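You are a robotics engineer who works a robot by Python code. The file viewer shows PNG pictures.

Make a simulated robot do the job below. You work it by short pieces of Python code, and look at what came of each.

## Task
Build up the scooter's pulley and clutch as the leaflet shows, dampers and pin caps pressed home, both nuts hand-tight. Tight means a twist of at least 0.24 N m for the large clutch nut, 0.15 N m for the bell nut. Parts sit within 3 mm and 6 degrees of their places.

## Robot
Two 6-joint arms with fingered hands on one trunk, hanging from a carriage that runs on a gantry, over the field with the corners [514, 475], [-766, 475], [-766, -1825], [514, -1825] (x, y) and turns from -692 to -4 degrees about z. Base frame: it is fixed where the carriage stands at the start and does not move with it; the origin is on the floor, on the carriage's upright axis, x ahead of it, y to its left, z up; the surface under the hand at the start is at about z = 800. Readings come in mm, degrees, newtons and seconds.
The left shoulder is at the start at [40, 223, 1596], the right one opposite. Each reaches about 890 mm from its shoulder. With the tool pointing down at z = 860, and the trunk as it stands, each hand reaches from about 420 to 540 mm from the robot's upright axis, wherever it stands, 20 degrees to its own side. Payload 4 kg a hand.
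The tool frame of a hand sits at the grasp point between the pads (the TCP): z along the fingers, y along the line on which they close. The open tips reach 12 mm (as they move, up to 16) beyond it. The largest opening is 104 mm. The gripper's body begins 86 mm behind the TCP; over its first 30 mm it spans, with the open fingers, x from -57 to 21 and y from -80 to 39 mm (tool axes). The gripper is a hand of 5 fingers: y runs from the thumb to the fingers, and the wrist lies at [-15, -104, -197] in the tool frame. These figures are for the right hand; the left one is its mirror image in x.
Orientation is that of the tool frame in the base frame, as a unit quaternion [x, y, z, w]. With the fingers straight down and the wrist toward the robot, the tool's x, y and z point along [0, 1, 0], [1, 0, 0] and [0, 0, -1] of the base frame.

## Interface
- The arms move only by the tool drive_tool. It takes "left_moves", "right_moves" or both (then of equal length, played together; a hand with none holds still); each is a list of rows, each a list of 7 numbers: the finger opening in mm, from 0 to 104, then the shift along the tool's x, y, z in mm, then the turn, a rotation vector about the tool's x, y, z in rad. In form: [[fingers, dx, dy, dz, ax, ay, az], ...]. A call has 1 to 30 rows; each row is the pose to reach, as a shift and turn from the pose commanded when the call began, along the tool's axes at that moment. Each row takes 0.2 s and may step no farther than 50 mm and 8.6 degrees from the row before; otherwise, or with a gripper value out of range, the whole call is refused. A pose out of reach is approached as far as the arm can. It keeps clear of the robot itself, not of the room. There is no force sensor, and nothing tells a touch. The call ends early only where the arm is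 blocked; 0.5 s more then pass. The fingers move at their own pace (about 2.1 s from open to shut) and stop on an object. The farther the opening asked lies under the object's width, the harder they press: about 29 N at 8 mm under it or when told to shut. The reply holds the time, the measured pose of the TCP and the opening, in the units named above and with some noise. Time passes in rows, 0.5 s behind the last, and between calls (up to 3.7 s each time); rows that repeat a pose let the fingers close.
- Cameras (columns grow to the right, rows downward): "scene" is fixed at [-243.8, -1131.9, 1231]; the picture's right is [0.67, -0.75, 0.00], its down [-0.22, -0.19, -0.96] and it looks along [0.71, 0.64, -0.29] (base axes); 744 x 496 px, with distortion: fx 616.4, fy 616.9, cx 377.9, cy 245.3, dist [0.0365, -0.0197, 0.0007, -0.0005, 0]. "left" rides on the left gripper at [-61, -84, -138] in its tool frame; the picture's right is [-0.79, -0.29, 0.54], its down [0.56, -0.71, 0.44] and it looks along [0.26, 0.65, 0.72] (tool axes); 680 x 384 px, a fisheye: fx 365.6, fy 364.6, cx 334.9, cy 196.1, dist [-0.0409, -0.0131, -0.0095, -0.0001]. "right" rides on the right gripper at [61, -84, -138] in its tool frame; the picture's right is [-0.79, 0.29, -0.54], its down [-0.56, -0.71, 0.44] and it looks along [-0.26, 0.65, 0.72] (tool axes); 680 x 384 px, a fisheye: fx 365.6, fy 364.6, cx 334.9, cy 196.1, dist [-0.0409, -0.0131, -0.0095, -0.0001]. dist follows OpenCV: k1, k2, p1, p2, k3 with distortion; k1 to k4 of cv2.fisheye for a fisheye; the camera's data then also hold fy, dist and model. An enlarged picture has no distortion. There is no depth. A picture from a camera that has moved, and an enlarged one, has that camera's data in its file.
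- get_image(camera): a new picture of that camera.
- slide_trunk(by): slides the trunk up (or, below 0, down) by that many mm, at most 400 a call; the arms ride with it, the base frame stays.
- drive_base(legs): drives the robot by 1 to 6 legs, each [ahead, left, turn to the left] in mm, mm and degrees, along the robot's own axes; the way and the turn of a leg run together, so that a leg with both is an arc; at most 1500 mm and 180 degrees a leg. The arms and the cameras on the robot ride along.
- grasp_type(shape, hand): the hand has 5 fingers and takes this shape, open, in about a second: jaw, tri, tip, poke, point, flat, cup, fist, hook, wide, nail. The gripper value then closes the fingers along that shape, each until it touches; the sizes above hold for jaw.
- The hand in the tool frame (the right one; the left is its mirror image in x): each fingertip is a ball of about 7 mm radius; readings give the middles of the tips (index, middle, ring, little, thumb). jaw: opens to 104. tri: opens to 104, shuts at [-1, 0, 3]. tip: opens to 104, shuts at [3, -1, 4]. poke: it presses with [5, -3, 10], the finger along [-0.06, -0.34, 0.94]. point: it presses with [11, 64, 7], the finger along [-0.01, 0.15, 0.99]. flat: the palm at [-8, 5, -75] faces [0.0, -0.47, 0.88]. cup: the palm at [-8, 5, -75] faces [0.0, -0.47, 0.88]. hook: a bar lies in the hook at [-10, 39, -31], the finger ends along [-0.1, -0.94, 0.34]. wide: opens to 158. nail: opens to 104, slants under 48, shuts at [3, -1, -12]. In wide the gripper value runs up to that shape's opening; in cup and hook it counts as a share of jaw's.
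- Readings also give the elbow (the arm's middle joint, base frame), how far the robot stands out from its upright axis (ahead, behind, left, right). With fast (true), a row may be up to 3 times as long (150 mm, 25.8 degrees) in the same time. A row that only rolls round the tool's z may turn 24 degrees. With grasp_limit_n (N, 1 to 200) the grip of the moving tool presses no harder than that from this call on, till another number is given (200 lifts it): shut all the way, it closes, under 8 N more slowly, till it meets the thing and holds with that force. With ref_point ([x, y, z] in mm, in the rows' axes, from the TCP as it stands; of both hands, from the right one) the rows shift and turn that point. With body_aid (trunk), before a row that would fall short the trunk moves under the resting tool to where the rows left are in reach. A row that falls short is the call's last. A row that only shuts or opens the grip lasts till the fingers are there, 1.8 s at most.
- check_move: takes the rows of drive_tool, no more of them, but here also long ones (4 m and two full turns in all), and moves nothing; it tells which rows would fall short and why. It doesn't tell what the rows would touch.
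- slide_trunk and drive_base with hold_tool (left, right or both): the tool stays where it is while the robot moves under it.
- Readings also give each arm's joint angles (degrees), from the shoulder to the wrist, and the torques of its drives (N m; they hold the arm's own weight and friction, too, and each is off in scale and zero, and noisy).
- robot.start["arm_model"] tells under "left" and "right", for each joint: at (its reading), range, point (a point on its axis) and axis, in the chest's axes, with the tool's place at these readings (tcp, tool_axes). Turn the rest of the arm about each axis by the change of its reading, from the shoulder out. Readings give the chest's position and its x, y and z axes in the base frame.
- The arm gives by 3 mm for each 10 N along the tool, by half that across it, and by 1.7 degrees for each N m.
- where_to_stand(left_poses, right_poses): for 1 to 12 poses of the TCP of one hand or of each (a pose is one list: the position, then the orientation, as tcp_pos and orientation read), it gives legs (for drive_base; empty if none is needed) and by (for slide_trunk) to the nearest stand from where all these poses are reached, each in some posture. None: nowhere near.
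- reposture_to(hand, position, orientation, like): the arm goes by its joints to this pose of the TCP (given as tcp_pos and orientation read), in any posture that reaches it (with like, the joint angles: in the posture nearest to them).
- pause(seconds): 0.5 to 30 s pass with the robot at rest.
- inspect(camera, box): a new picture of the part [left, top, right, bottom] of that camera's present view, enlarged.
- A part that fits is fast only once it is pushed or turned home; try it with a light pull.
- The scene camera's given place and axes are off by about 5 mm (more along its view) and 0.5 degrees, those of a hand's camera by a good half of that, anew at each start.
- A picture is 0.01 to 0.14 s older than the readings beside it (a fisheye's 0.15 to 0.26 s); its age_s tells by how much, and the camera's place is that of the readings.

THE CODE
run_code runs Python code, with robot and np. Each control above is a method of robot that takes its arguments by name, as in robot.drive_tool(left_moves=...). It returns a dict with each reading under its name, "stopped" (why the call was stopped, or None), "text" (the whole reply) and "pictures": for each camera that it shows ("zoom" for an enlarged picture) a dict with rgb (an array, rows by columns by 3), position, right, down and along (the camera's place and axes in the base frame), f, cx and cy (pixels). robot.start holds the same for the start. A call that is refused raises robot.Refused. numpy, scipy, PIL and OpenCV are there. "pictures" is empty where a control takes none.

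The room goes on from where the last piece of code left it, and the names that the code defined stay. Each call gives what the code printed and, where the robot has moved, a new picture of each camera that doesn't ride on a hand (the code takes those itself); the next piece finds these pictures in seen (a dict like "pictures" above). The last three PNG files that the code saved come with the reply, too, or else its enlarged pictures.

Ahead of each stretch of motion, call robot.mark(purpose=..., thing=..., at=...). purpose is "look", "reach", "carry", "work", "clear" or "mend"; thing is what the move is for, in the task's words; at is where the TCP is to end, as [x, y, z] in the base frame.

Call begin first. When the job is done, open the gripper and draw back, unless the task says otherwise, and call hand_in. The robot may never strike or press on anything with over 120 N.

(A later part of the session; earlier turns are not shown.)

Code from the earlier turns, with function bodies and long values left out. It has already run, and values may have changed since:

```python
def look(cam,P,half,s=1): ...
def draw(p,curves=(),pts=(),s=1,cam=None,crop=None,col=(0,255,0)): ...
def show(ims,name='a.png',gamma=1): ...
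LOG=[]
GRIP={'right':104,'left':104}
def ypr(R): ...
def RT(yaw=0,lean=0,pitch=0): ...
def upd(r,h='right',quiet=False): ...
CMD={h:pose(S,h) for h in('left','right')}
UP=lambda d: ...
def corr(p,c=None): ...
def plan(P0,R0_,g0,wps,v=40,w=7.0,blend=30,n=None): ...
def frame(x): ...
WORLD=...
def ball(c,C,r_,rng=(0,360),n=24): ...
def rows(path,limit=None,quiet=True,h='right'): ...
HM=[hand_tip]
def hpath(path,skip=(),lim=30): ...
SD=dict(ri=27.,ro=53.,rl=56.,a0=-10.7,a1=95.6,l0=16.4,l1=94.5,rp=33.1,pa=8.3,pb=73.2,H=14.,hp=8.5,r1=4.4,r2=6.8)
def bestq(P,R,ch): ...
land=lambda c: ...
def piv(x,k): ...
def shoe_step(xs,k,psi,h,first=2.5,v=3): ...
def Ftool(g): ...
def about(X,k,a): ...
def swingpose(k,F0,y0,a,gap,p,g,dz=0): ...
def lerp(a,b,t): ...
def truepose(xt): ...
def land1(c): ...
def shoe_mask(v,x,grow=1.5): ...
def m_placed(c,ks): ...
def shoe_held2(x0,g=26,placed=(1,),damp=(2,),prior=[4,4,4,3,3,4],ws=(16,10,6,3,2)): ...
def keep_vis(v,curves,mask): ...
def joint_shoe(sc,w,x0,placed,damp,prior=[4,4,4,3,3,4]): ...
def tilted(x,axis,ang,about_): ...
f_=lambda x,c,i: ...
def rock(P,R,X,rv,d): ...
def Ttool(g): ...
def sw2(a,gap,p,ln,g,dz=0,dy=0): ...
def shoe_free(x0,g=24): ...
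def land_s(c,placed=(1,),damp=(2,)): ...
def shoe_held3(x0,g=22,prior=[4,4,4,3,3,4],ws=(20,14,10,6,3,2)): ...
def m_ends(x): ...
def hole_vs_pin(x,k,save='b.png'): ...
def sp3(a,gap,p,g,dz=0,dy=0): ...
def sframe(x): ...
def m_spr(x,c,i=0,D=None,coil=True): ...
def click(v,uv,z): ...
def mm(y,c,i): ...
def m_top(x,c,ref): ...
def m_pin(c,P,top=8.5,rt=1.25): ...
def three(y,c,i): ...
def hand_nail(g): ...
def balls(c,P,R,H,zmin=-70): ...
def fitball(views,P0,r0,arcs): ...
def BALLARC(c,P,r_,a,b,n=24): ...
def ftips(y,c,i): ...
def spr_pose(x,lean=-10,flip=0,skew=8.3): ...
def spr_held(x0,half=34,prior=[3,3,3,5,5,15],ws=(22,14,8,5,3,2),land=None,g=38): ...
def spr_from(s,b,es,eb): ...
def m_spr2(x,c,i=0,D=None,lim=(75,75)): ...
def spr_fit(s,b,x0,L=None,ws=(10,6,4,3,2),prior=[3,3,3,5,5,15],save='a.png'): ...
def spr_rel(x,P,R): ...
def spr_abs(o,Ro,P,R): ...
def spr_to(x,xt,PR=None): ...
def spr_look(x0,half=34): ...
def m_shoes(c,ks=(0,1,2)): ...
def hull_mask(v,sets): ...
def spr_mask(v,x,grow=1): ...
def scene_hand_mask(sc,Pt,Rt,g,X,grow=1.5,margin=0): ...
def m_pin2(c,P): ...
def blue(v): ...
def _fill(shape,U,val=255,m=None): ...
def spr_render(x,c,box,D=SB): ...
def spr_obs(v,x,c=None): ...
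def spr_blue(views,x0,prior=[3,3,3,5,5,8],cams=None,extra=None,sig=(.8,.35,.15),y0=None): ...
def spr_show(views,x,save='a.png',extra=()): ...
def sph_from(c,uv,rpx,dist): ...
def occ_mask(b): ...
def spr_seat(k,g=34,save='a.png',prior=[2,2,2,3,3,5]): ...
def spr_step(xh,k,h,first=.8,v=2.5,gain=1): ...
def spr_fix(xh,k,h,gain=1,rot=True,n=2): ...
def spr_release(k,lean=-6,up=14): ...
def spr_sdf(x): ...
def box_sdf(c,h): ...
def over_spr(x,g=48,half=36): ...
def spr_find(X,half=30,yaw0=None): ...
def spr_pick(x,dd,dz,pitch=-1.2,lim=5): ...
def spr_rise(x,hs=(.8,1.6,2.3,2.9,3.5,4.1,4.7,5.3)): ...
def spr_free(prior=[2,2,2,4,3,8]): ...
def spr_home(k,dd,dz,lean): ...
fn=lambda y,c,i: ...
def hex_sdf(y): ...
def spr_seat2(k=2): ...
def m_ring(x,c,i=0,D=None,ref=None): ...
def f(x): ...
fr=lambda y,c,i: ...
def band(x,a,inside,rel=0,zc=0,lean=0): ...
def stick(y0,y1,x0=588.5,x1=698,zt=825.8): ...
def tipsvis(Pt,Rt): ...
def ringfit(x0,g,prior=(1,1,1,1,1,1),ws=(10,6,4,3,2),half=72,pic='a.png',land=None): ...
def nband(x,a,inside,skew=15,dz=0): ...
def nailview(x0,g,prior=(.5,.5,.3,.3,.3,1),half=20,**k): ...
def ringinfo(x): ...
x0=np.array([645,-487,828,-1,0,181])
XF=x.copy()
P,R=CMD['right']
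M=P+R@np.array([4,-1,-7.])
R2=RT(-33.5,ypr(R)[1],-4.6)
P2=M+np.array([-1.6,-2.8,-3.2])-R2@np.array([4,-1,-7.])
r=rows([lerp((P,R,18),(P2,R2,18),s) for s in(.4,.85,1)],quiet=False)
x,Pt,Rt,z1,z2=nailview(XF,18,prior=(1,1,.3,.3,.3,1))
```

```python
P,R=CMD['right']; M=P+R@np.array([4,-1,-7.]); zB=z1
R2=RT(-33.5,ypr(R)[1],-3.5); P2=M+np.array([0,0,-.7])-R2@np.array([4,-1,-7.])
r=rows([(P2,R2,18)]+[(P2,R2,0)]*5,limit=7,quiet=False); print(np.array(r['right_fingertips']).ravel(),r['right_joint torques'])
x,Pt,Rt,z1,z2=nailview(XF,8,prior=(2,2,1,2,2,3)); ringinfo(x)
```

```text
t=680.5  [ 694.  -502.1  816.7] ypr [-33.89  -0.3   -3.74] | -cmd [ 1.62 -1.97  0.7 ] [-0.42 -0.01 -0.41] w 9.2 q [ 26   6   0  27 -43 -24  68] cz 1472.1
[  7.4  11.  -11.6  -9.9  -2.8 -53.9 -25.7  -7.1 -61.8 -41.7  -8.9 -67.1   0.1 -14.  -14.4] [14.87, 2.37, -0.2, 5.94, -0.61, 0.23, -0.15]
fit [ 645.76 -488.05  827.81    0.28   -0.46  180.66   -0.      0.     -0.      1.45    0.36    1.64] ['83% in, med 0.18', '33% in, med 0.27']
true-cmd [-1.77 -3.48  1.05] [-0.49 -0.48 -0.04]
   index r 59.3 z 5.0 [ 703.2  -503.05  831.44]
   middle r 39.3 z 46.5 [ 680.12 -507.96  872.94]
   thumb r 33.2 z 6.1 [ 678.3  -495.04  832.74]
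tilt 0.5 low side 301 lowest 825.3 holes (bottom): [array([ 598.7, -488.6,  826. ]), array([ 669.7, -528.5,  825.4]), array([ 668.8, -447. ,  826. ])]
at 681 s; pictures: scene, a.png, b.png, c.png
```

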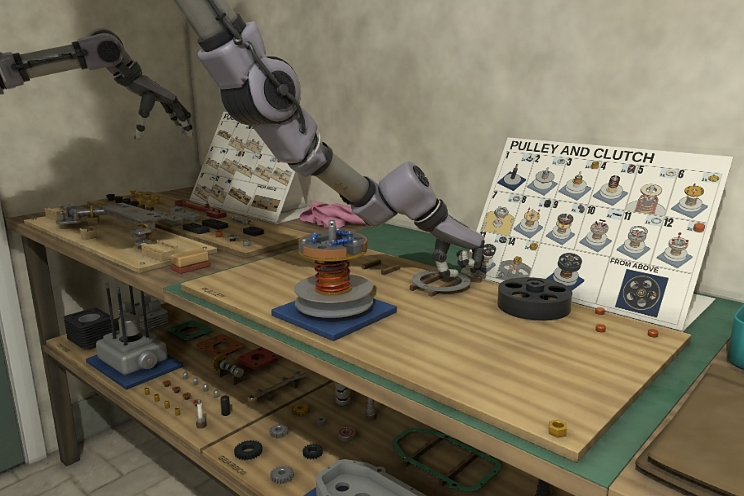

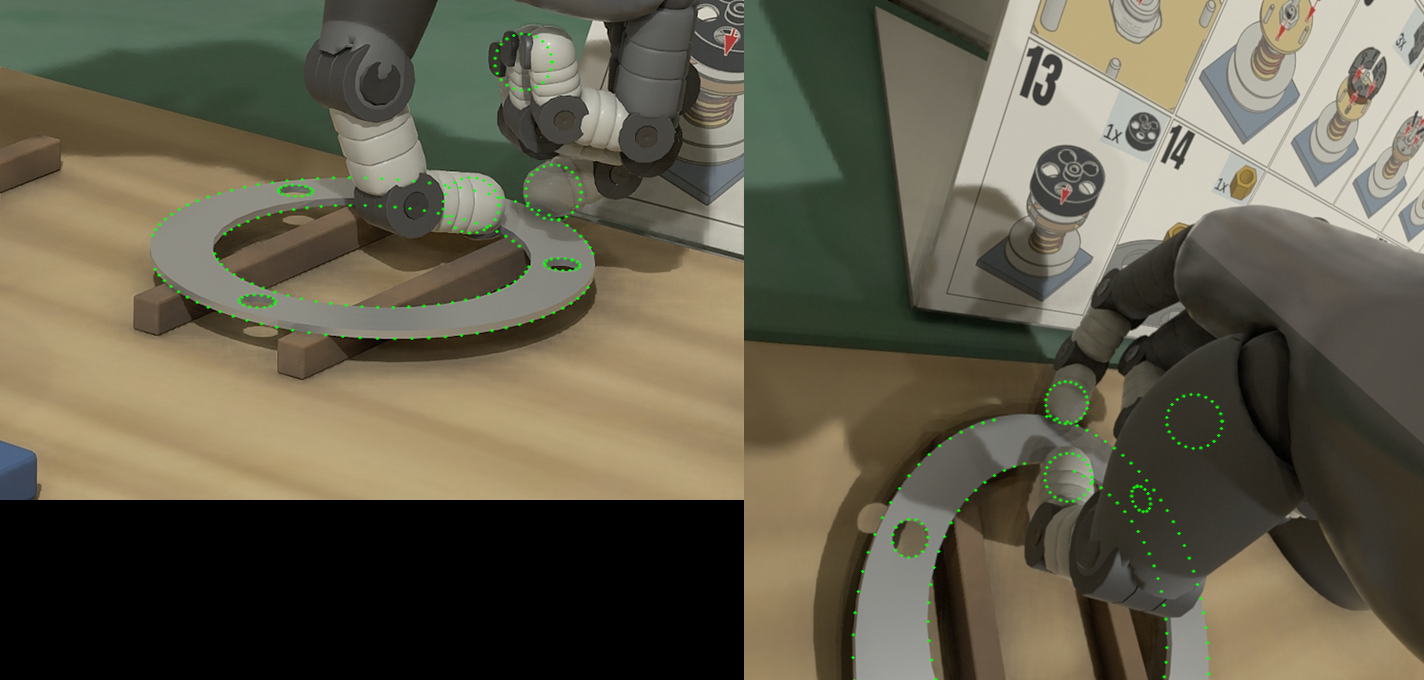

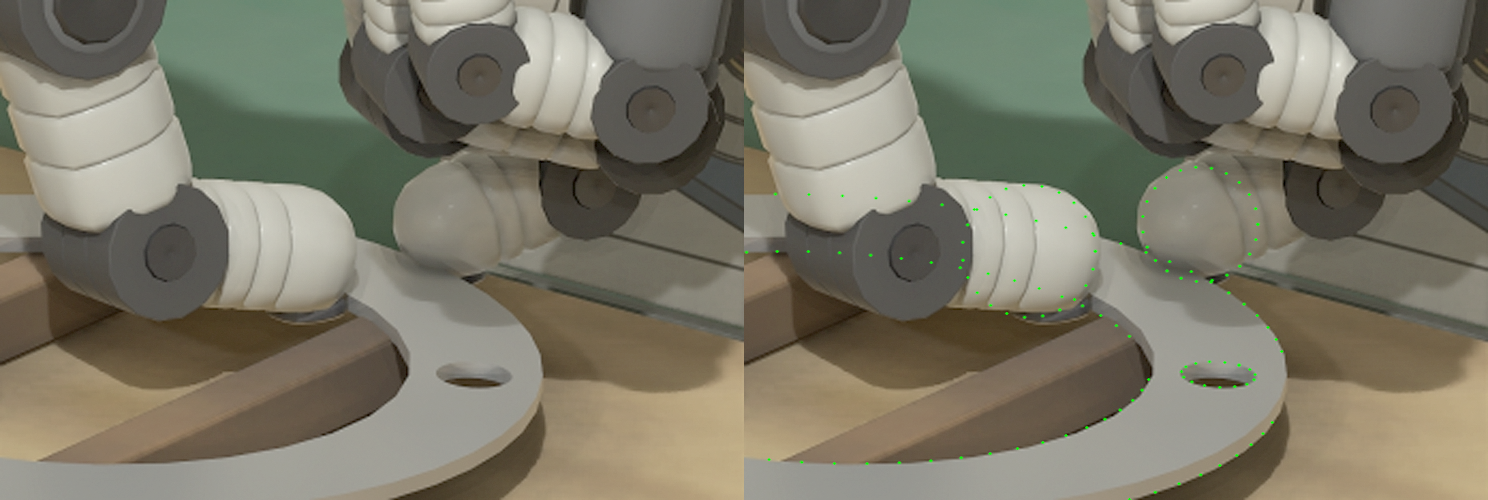

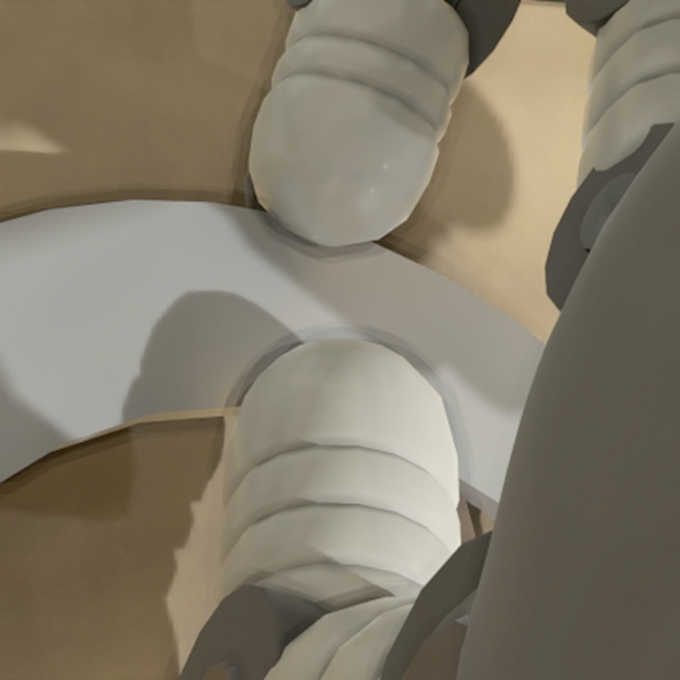

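```python
XF=x.copy(); P,R=CMD['right']; zC,zC2=z1,z2
r=rows([(P,R,0)]*3,limit=25,quiet=False); print(np.array(r['right_fingertips']).ravel(),r['right_joint torques'])
x,Pt,Rt,z1,z2=nailview(XF,6,prior=(2,2,1,2,2,3)); ringinfo(x); show([zC,z1],'b.png',.6); show([zC2,z2],'c.png',.6)
```

```text
t=681.2  [ 694.  -502.1  816.7] ypr [-33.89  -0.3   -3.74] | -cmd [ 1.62 -1.97  0.7 ] [-0.42 -0.01 -0.41] w 9.2 q [ 26   6   0  27 -43 -24  68] cz 1472.1
[  7.4  11.  -11.6  -9.8  -5.  -51.7 -25.8  -7.3 -59.5 -42.4  -9.3 -65.1   0.1 -14.  -14.4] [14.91, 2.8, 0.19, 5.43, -0.63, 0.17, -0.13]
fit [ 645.84 -487.99  827.77    0.28   -0.46  180.67   -0.      0.     -0.      1.43    0.35    1.59] ['84% in, med 0.19', '33% in, med 0.27']
true-cmd [-1.67 -3.39  1.04] [-0.49 -0.46 -0.03]
   index r 59.4 z 5.1 [ 703.31 -502.97  831.43]
   middle r 37.3 z 44.1 [ 678.56 -506.67  870.6 ]
   thumb r 33.3 z 6.2 [ 678.4  -494.95  832.74]
tilt 0.5 low side 301 lowest 825.3 holes (bottom): [array([ 598.8, -488.5,  826. ]), array([ 669.8, -528.4,  825.3]), array([ 668.9, -447. ,  826. ])]
at 681 s; pictures: scene, a.png, b.png, c.png
```

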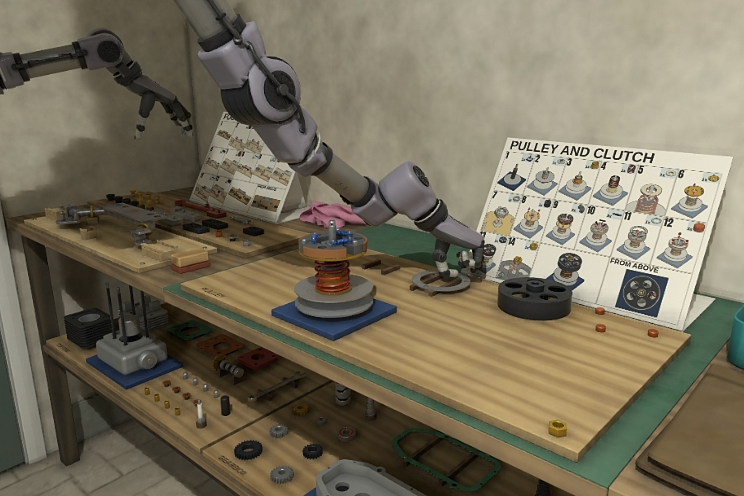

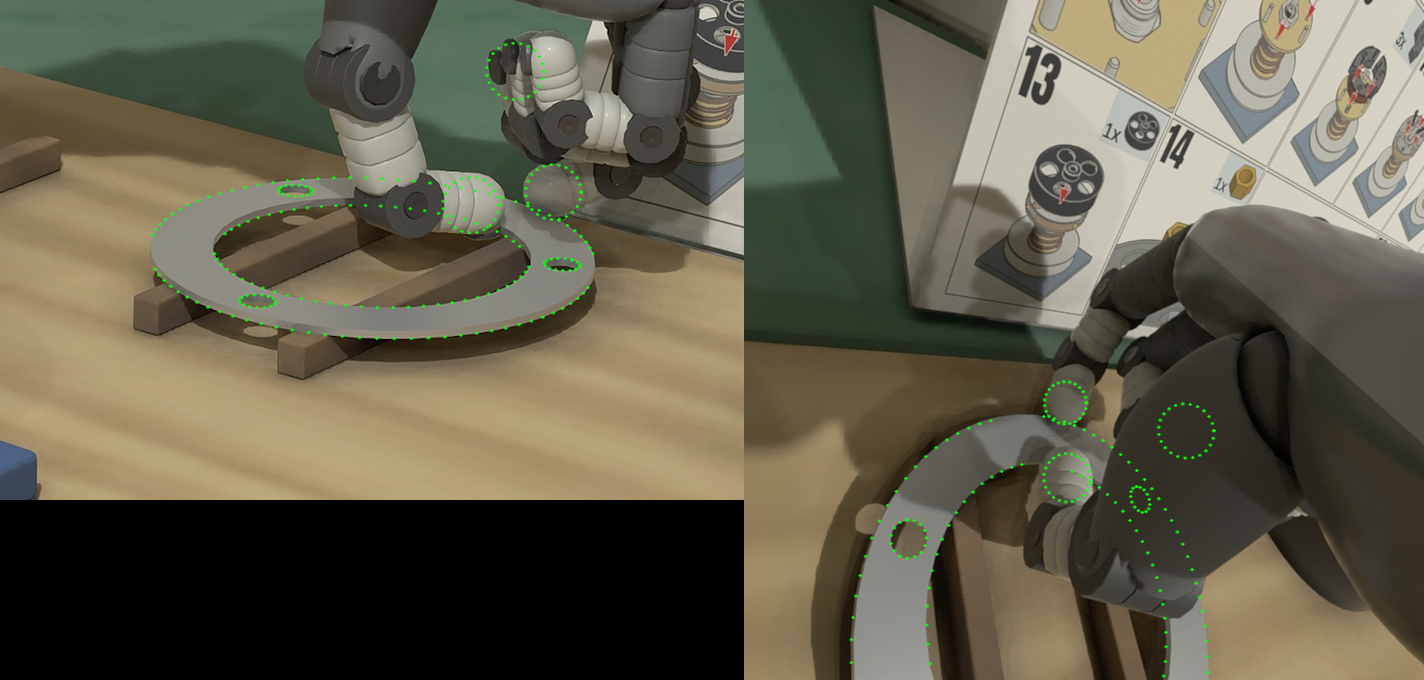

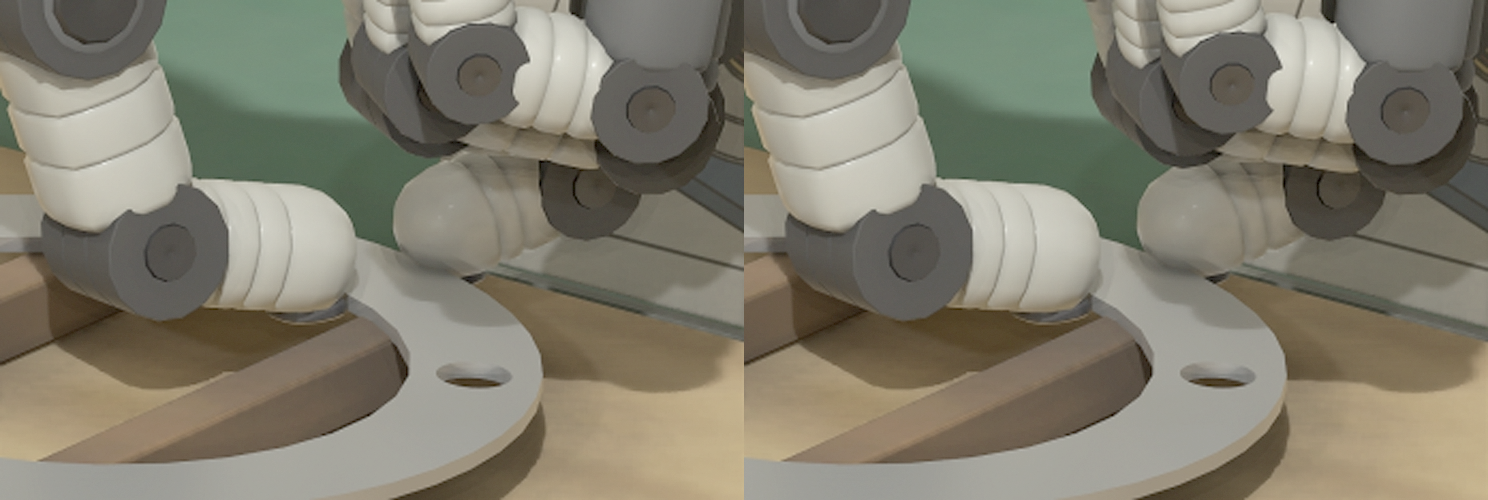

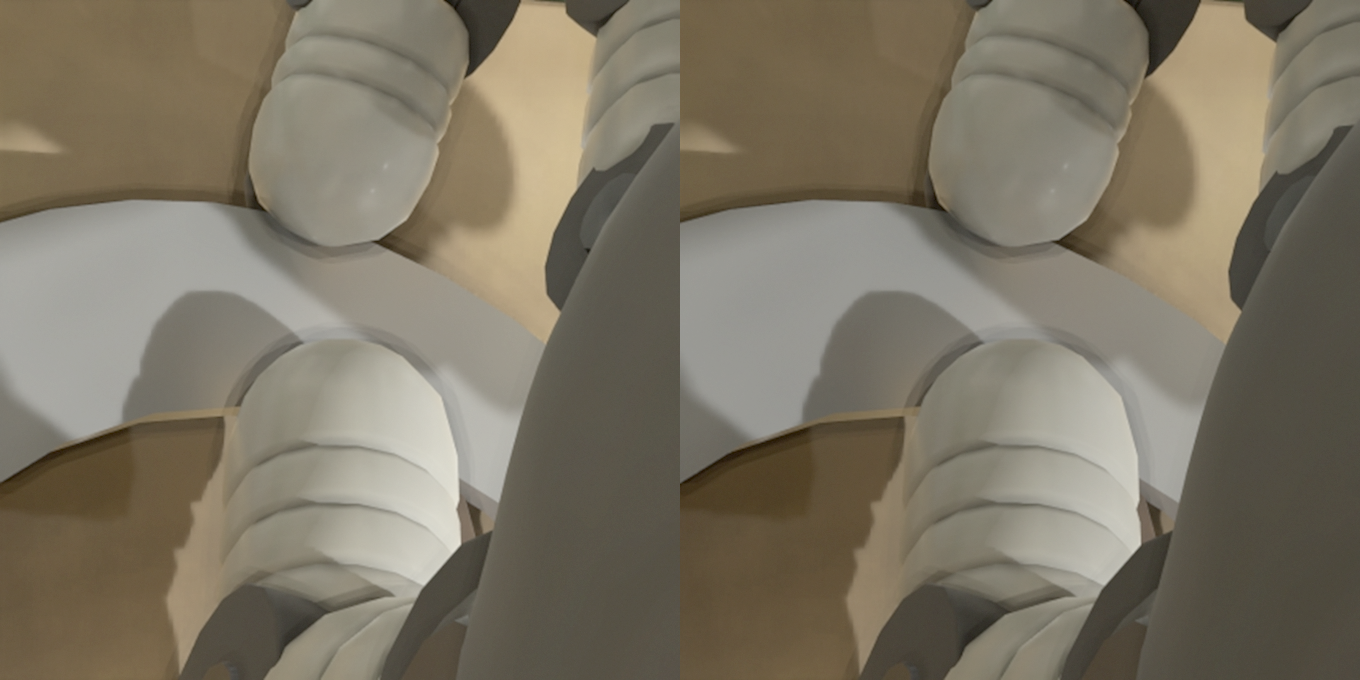

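```python
XF=x.copy(); P,R=CMD['right']; M=P+R@np.array([4,-1,-7.]); zC,zC2=z1,z2
robot.mark(purpose='carry',thing='retainer ring',at=[455.,-463.,946.])
R2=RT(-33.5,ypr(R)[1],-6.5); P2=M+np.array([-.3,0,8.5])-R2@np.array([4,-1,-7.])
r=rows([lerp((P,R,0),(P2,R2,0),s) for s in(.2,.5,.8,1,1,1)],limit=25,quiet=False); print(np.array(r['right_fingertips']).ravel(),r['right_joint torques'])
x,Pt,Rt,z1,z2=nailview(XF+np.array([0,0,3.5,-3.5,1.5,0]),6,prior=(2,2,3,3,3,3),ws=(20,14,10,6,4,3,2)); ringinfo(x); show([zC,z1],'b.png',.6); show([zC2,z2],'c.png',.6)
```

```text
t=682.5  [ 692.5 -501.3  825.3] ypr [-33.59   0.03  -6.26] | -cmd [ 0.12 -0.97  0.72] [ 0.12  0.21 -0.09] w 8.3 q [ 23   6   0  32 -45 -24  69] cz 1472.1
[  6.7   9.2 -12.3 -10.   -4.2 -51.  -26.5  -7.7 -59.3 -42.4  -9.3 -65.1  -0.2 -12.2 -13.3] [16.08, 3.11, -0.19, 6.31, -0.84, 0.28, -0.13]
fit [ 645.43 -486.92  831.12   -2.85    3.56  180.56   -0.      0.01   -0.      2.02    0.16    1.17] ['85% in, med 0.17', '34% in, med 0.31']
true-cmd [-1.59 -2.59 -0.39] [-0.15 -0.17  0.09]
   index r 57.7 z 5.8 [ 700.79 -501.49  839.62]
   middle r 39.9 z 43.6 [ 676.9  -505.54  876.61]
   thumb r 35.2 z 5.9 [ 679.17 -495.38  838.23]
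tilt 4.6 low side 129 lowest 824.8 holes (bottom): [array([ 598.5, -487.6,  826.8]), array([ 669.4, -527.4,  832.8]), array([ 668.6, -446.1,  827.7])]
at 683 s; pictures: scene, a.png, b.png, c.png
```

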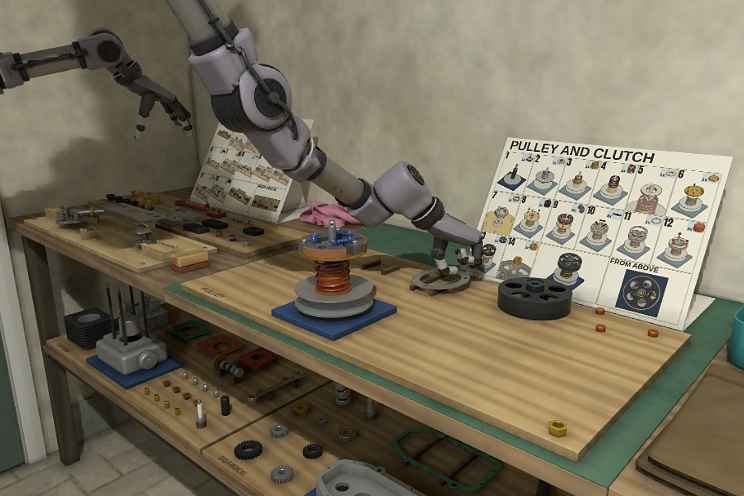

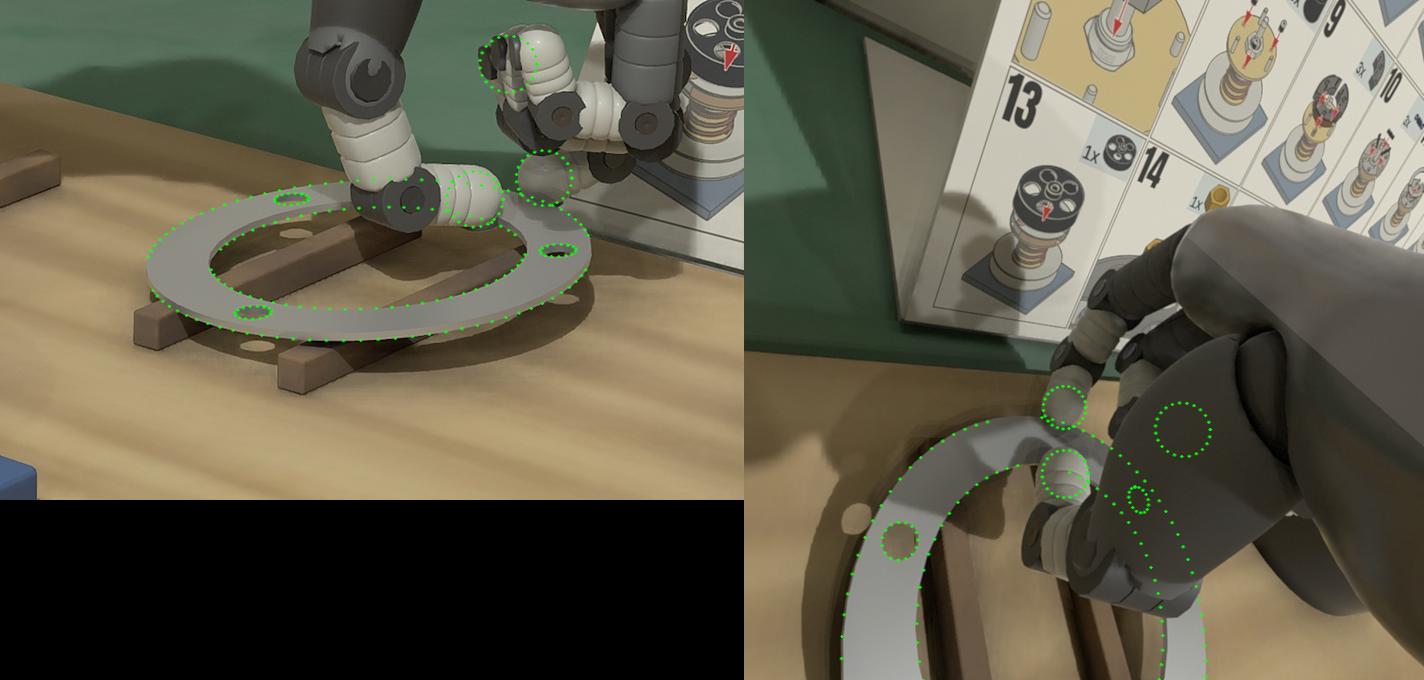

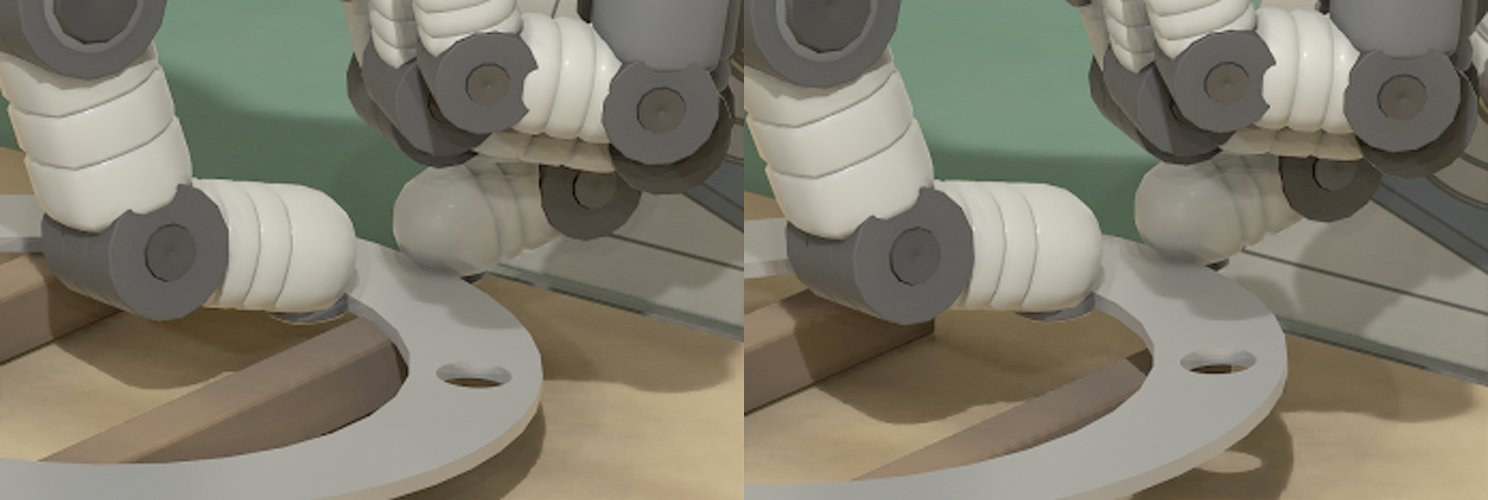

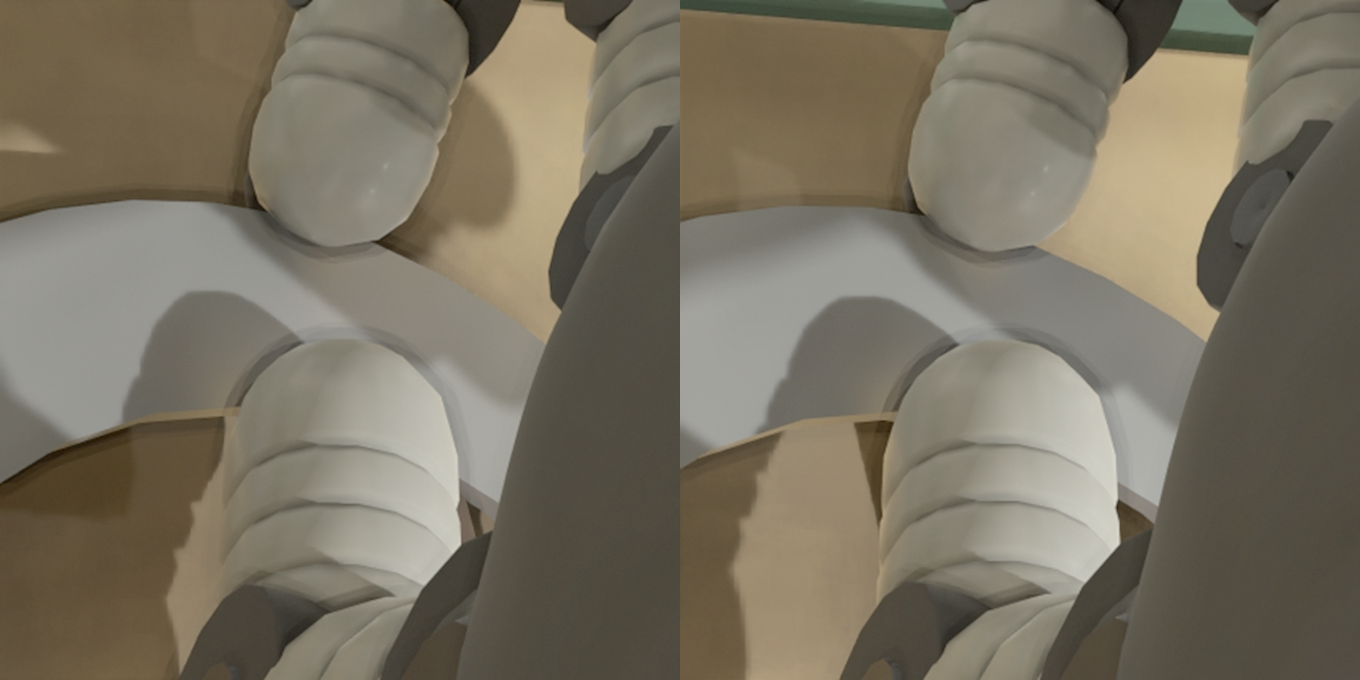

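```python
XA=x.copy(); P,R=CMD['right']; M=P+R@np.array([4,-1,-7.]); zC,zC2=z1,z2
def raise_side(P,R,M,az,deg,d=(0,0,0)):
    a=np.radians(az); return rock(P,R,M,np.array([np.sin(a),-np.cos(a),0])*deg,d)
P2,R2=raise_side(P,R,M,150,8); print(ypr(R2),P2, (R2@R.T)@np.array([np.cos(2.6),np.sin(2.6),0]))
r=rows([lerp((P,R,0),(P2,R2,0),s) for s in(.15,.4,.65,.88,1)],quiet=False); print(np.array(r['right_fingertips']).ravel(),r['right_joint torques'])
x,Pt,Rt,z1,z2=nailview(XA,6,prior=(2,2,3,4,4,3),ws=(20,14,10,6,4,3,2)); ringinfo(x); show([zC,z1],'b.png',.6); show([zC2,z2],'c.png',.6)
```

```text
[-33.48  -0.44   1.49] [ 691.54 -499.84  824.43] [-0.85  0.51  0.14]
t=684.0  [ 692.3 -501.6  825.2] ypr [-33.55  -0.62   1.5 ] | -cmd [ 0.76 -1.76  0.77] [-0.14  0.11 -0.06] w 7.2 q [ 27   6   0  32 -27 -31  52] cz 1472.1
[  6.9   8.1 -11.2 -10.   -4.2 -51.  -26.5  -7.7 -59.3 -42.4  -9.3 -65.1  -0.2 -14.1 -11.7] [16.31, 3.31, 0.08, 6.67, -1.03, 0.38, -0.05]
fit [ 644.24 -486.41  831.46   -3.14    3.52  181.09    0.      0.      0.      0.42    0.17    1.69] ['87% in, med 0.17', '36% in, med 0.30']
true-cmd [-2.06 -1.8  -0.27] [-0.29 -0.09 -0.03]
   index r 58.2 z 2.9 [ 700.39 -500.49  837.29]
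   middle r 46.8 z 43.6 [ 681.83 -507.96  877.54]
   thumb r 35.0 z 5.6 [ 678.01 -494.06  838.42]
tilt 4.7 low side 132 lowest 825.0 holes (bottom): [array([ 597.4, -487.6,  827. ]), array([ 668.6, -526.7,  833.3]), array([ 667.1, -445.4,  828.2])]
at 684 s; pictures: scene, a.png, b.png, c.png
```

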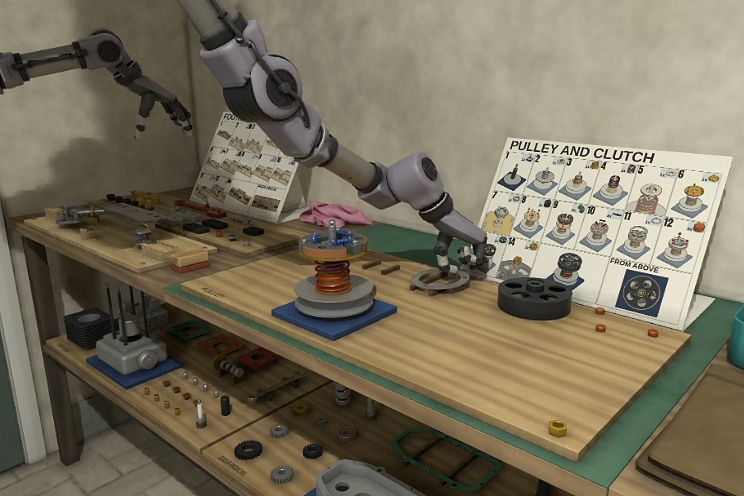

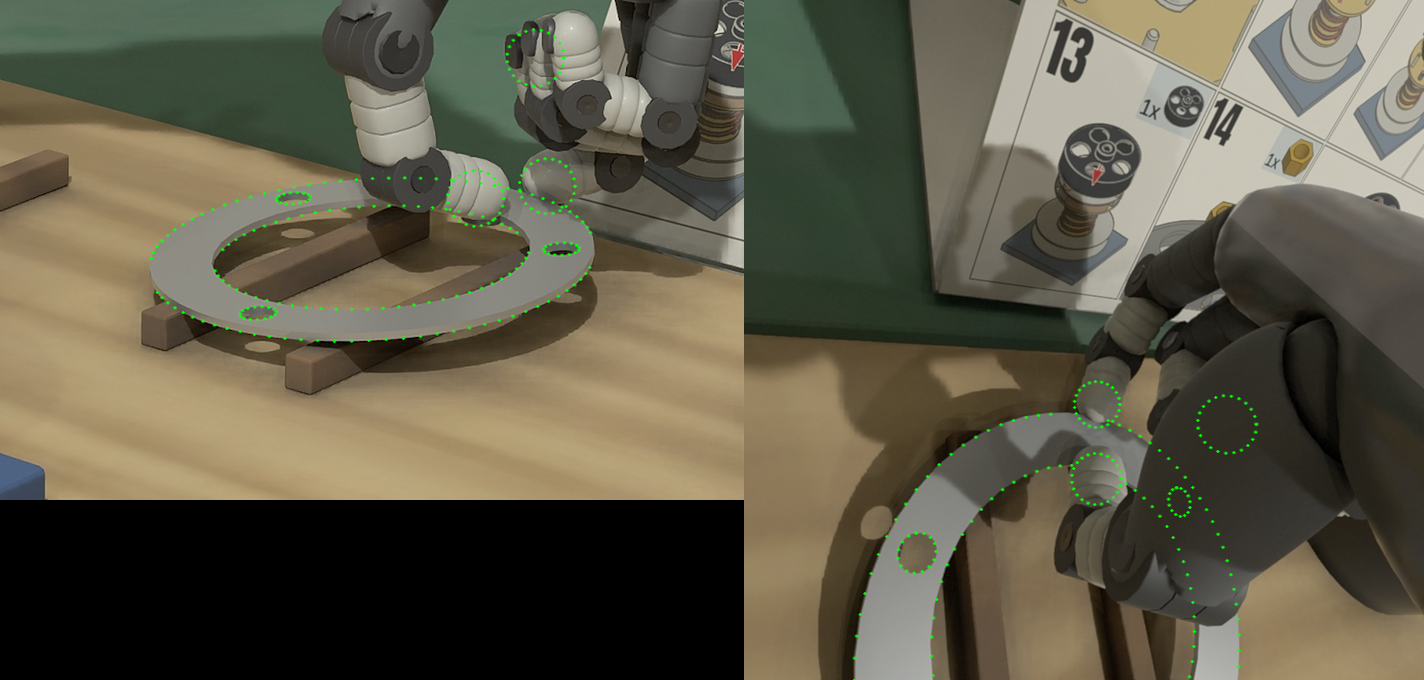

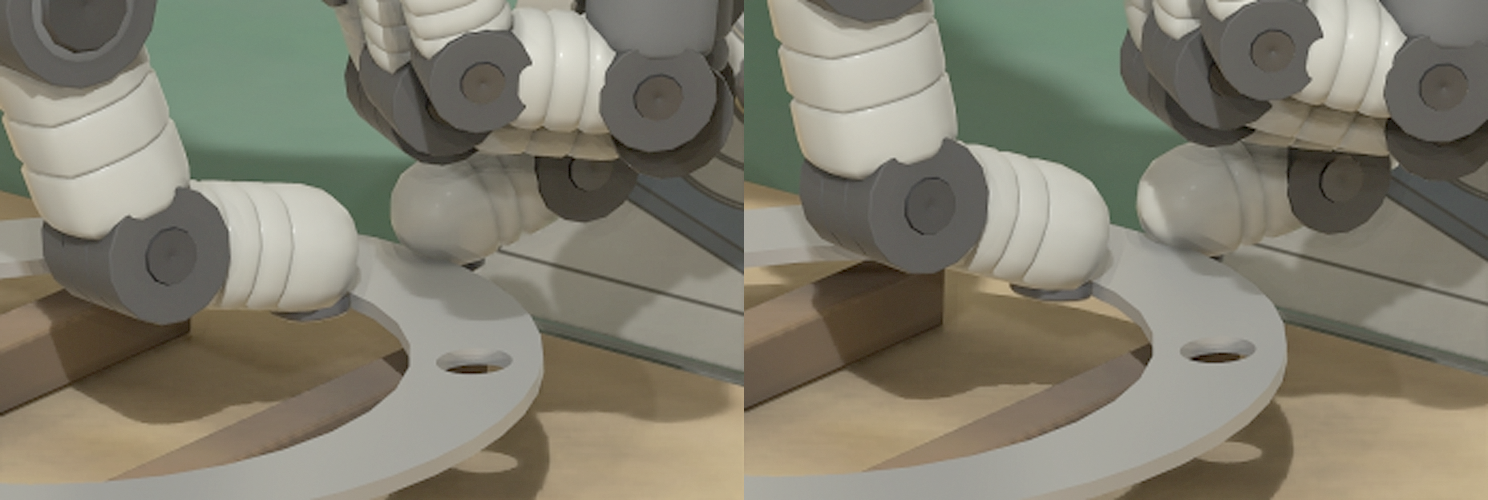

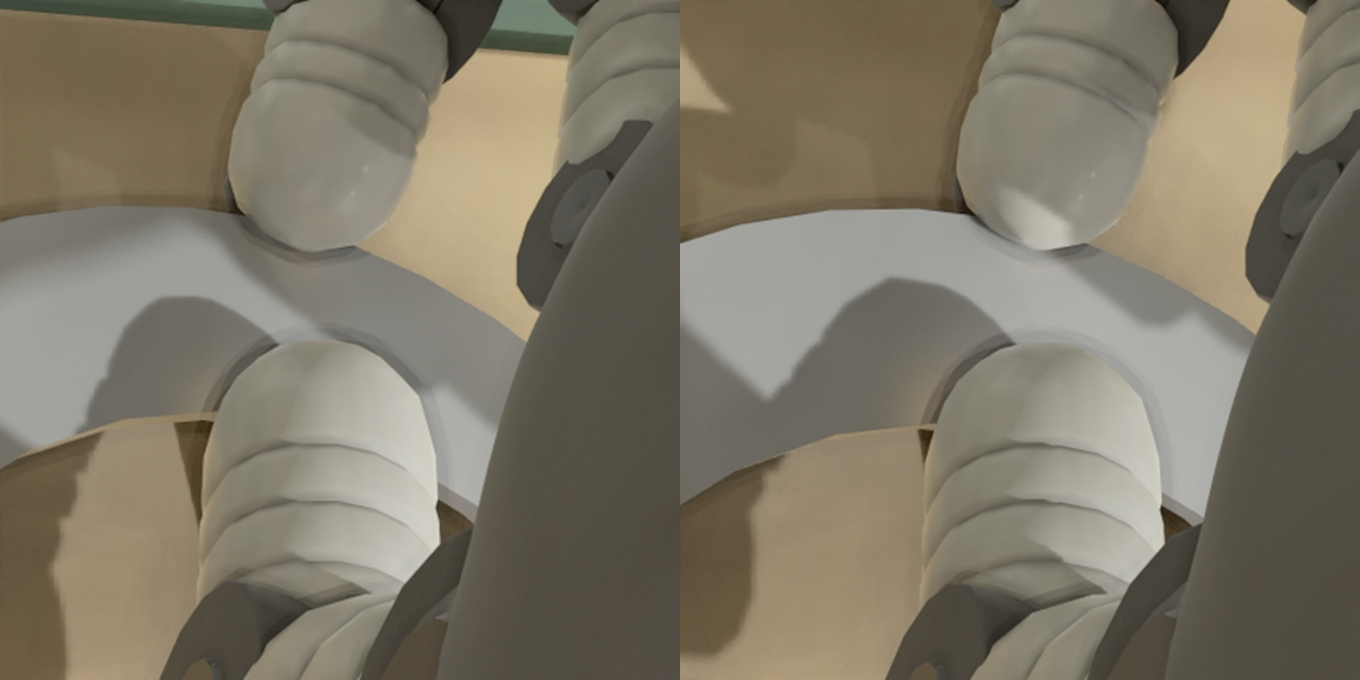

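```python
XA=x.copy(); print(SD)
def hand_wide(g):
    h=g/2; dz=np.interp(g,[96,104,108,116,124,158],[1.8,1,0,-2.4,-5,-18]); S_=[]
    def cap(p,q,r1,r2,n=5):
        for t in np.linspace(0,1,n): S_.append((*(np.array(p)*(1-t)+np.array(q)*t),r1*(1-t)+r2*t))
    s=np.radians(np.interp(g,[104,158],[25,0]))
    for x0,dy,z0 in((11.3,7,0.2),(-10,7.5,.6),(-31.3,7.3,-2.8),(-55.5,2.5,-21)):
        it=np.array([x0,h+dy,z0+dz]); idp=it+[0,18*np.sin(s),-18*np.cos(s)]; ip=np.array([x0*.9,min(g/3+36,h+16),min(-38+dz,it[2]-34)])
        cap(it,idp,7.1,7.6); cap(idp,ip,8,9); cap(ip,(x0*.85,25,-80),10,13); S_.append((*(it+[0,3,6.5]),1.5))
    tt_=np.array([0,-h-7.6,-1+dz]); ti=tt_+[0,0,-21]; tm=np.array([1,-35-g/6,-54])
    cap(tt_,ti,7.8,8.3); cap(ti,tm,9,10); cap(tm,(5,-42,-85),13,20); S_.append((*(tt_+[0,-7,5.5]),1.5))
    S_+=[(x_,y_,z_,17) for x_ in(5,-20,-42) for y_,z_ in((-5,-105),(-25,-115))]+[(-15,-104,-197,50),(-15,-85,-170,42),(-15,-55,-130,40),(61,-84,-138,22),(38,-88,-150,15)]
    return np.array(S_,float)
HM[0]=hand_wide
def rimgrip(x,yaw,low=1.0):
    R=RT(yaw,0,-.6); return np.array(x[:3])+UP(-1-low)-R@np.array([.5,-.4,0.]),R
XF=np.array([645,-487.3,827.7,0,0,181])
for yaw in range(-70,41,10):
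    P,R=rimgrip(XF,yaw); a=hpath([(P,R,g) for g in(105,116)],skip=('ring',),lim=6); rel=(yaw-XF[5])%120
    XS=np.array([417.3,-434.8,953.5,0,0,154.3]); ys=(154.3+rel+70)%120-70; P2,R2=rimgrip(XS,ys)
    H=hand_wide(105); Xw=H[:,:3]@R2.T+P2; cl=np.min([WORLD[k](Xw) for k in('s0','s1','s2')],0)-H[:,3]
    print(yaw,a,bestq(P,R,(120.2,-118.7,1472))[0],'| rel %.0f seat yaw %.0f'%(rel,ys),np.round([cl[i*16:i*16+16].min() for i in range(5)],1),bestq(P2,R2,(120.2,-118.7,1472))[0])
HM[0]=hand_nail
```

```text
{'ri': 27.04362473118194, 'ro': 52.89990262569989, 'rl': 55.8491094580624, 'a0': -10.98602996668445, 'a1': 95.83804401338344, 'l0': 16.4, 'l1': 94.5, 'rp': 33.05, 'pa': 8.0, 'pb': 74.0, 'H': 14.26950768702014, 'hp': 8.5, 'r1': 4.309109463422817, 'r2': 6.850177332874915}
-70 {'board': 0.9} 21 | rel 109 seat yaw 23 [-0.2  1.   7.6 27.3 -2.1] 20
-60 {'board': 0.9} 24 | rel 119 seat yaw 33 [-0.1 -0.3  7.6 27.4 -2. ] 20
-50 {'board': 0.9} 25 | rel 9 seat yaw 43 [ 0.  -0.1  8.8 27.5 -2. ] 21
-40 {'board': 0.9, 'stick1': 0.4, 'stick2': 1.4} 26 | rel 19 seat yaw -67 [-0.5 -0.7  6.6 27.2 -1.3] 11
-30 {'board': 0.9, 'stick1': -7.8, 'stick2': -4.8} 25 | rel 29 seat yaw -57 [-0.4 -0.6  6.7 27.2 -1.3] 13
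-20 {'board': 0.9, 'stick1': -5.9, 'stick2': -1.1} 23 | rel 39 seat yaw -47 [-0.3 -0.5  6.8 26.7 -1. ] 15
-10 {'board': 0.9, 'stick1': 4.3, 'stick2': -4.4} 23 | rel 49 seat yaw -37 [-0.3 -0.4  6.9 26.8 -2.2] 19
0 {'board': 0.9, 'stick1': 4.9, 'stick2': -0.8} 25 | rel 59 seat yaw -27 [-0.2 -0.3  7.  26.9 -2.2] 23
10 {'board': 0.9, 'stick1': -4.8, 'stick2': -4.5} 28 | rel 69 seat yaw -17 [-0.1 -0.2  7.2 27.  -2.2] 22
20 {'board': 0.9, 'stick1': -6.3, 'stick2': -7.8} 32 | rel 79 seat yaw -7 [-0.  -0.1  7.3 27.1 -2.2] 20
30 {'board': 0.9, 'stick1': -4.4, 'stick2': 0.8} 36 | rel 89 seat yaw 3 [ 0.9  0.   7.4 27.2 -2.1] 20
40 {'board': 0.9, 'stick1': -6.1} 28 | rel 99 seat yaw 13 [-0.4  0.1  7.5 27.2 -2.1] 19
at 684 s; pictures: none, as the robot has not moved
```

```python
P,R=CMD['right']; M=P+R@np.array([4,-1,-7.]); OFF=np.array([-2.2,-2.0,0.3])
XF=np.array([648.5,-487.3,827.7,0,0,181]); Pg,Rg=rimgrip(XF,-3)
robot.mark(purpose='mend',thing='retainer ring',at=[float(v) for v in Pg])
R2=RT(-33.5,0,-3); P2=M+np.array([4,-1,-7.2])-R2@np.array([4,-1,-7.])
path=[lerp((P,R,0),(P2,R2,0),s) for s in(.2,.55,.88,1)]+[(P2,R2,12),(P2,R2,19),(P2+UP(3),R2,19)]
path+=plan(*path[-1],[(P2+UP(20),R2,19,12),(Pg-OFF+UP(34),Rg,40,22)],blend=10)
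r=rows(path,limit=10,quiet=False)
r=upd(robot.grasp_type(shape='wide',hand='right')); GRIP['right']=158; HM[0]=hand_wide
P,R=CMD['right']
r=rows([(P+UP(-e),R,g) for e,g in((3,140),(9,124),(15,117),(19,117),(21,117),(21,117))],quiet=False); print(np.array(r['right_fingertips']).ravel())
def wideview(x0,g,prior,ws=(14,10,6,4,3,2),**k):
    x,Pt,Rt,sc,b=ringfit(x0,g,prior=prior,ws=ws,half=82,**k); TT=tipsvis(Pt,Rt); C,A,pt=frame(x); d=TT[2]-C; print('   ringf r %.1f z %.1f'%(np.linalg.norm(d-A*(d@A)),d@A+1))
    Z=[look('scene',p,20) for p in(TT[4],(TT[0]+TT[2])/2)]
    show([draw(z,m_ring(x,corr(z))+[ball(corr(z),TT[k],8 if k==4 else 7) for k in(0,1,2,4)]) for z in Z],'b.png',.65); return x,Pt,Rt,Z,b
x,Pt,Rt,Z,b=wideview(XF,117,(4,4,1,1,1,4),ws=(20,14,10,6,4,3,2)); ringinfo(x)
```

```text
t=688.0  [ 650.4 -488.3  861.2] ypr [-3.24  0.01 -0.49] | -cmd [-0.67 -2.48  1.8 ] [ 0.02  0.11 -0.24] w 38.1 q [ 11  11   0  68  12 -42  -2] cz 1472.1
t=688.9  [ 650.9 -488.4  860.8] ypr [-3.24  0.1  -0.56] | -cmd [-0.17 -2.58  1.4 ] [ 0.1   0.03 -0.24] w 147.4 q [ 11  11   0  68  12 -42  -2] cz 1472.1
t=690.7  [ 650.4 -486.5  839.3] ypr [-3.24  0.01 -0.49] | -cmd [-0.67 -0.68  0.9 ] [ 0.02  0.11 -0.24] w 118.1 q [ 13  10   0  62  12 -37  -3] cz 1472.1
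[ 11.6  64.9  -1.2  -9.7  66.1   0.2 -31.8  65.1  -3.2 -56.1  61.1 -22.1   0.2 -65.2  -1.6]
fit [ 649.38 -488.28  827.8     0.05   -0.01  180.35   -0.      0.     -0.      1.19   -0.17    0.45] ['85% in, med 0.15', '56% in, med 0.22']
true-cmd [-2.1  -2.49  0.38] [-0.31  0.03  0.18]
   index r 65.5 z 15.9 [ 714.41 -480.48  842.67]
   middle r 66.4 z 14.5 [ 714.39 -501.81  841.27]
   thumb r 65.6 z 15.2 [ 583.87 -484.35  842.1 ]
   ringf r 72.1 z 17.9
tilt 0.0 low side 351 lowest 825.8 holes (bottom): [array([ 602.3, -488.6,  825.8]), array([ 673.1, -528.9,  825.8]), array([ 672.6, -447.4,  825.8])]
at 691 s; pictures: scene, a.png, b.png
```

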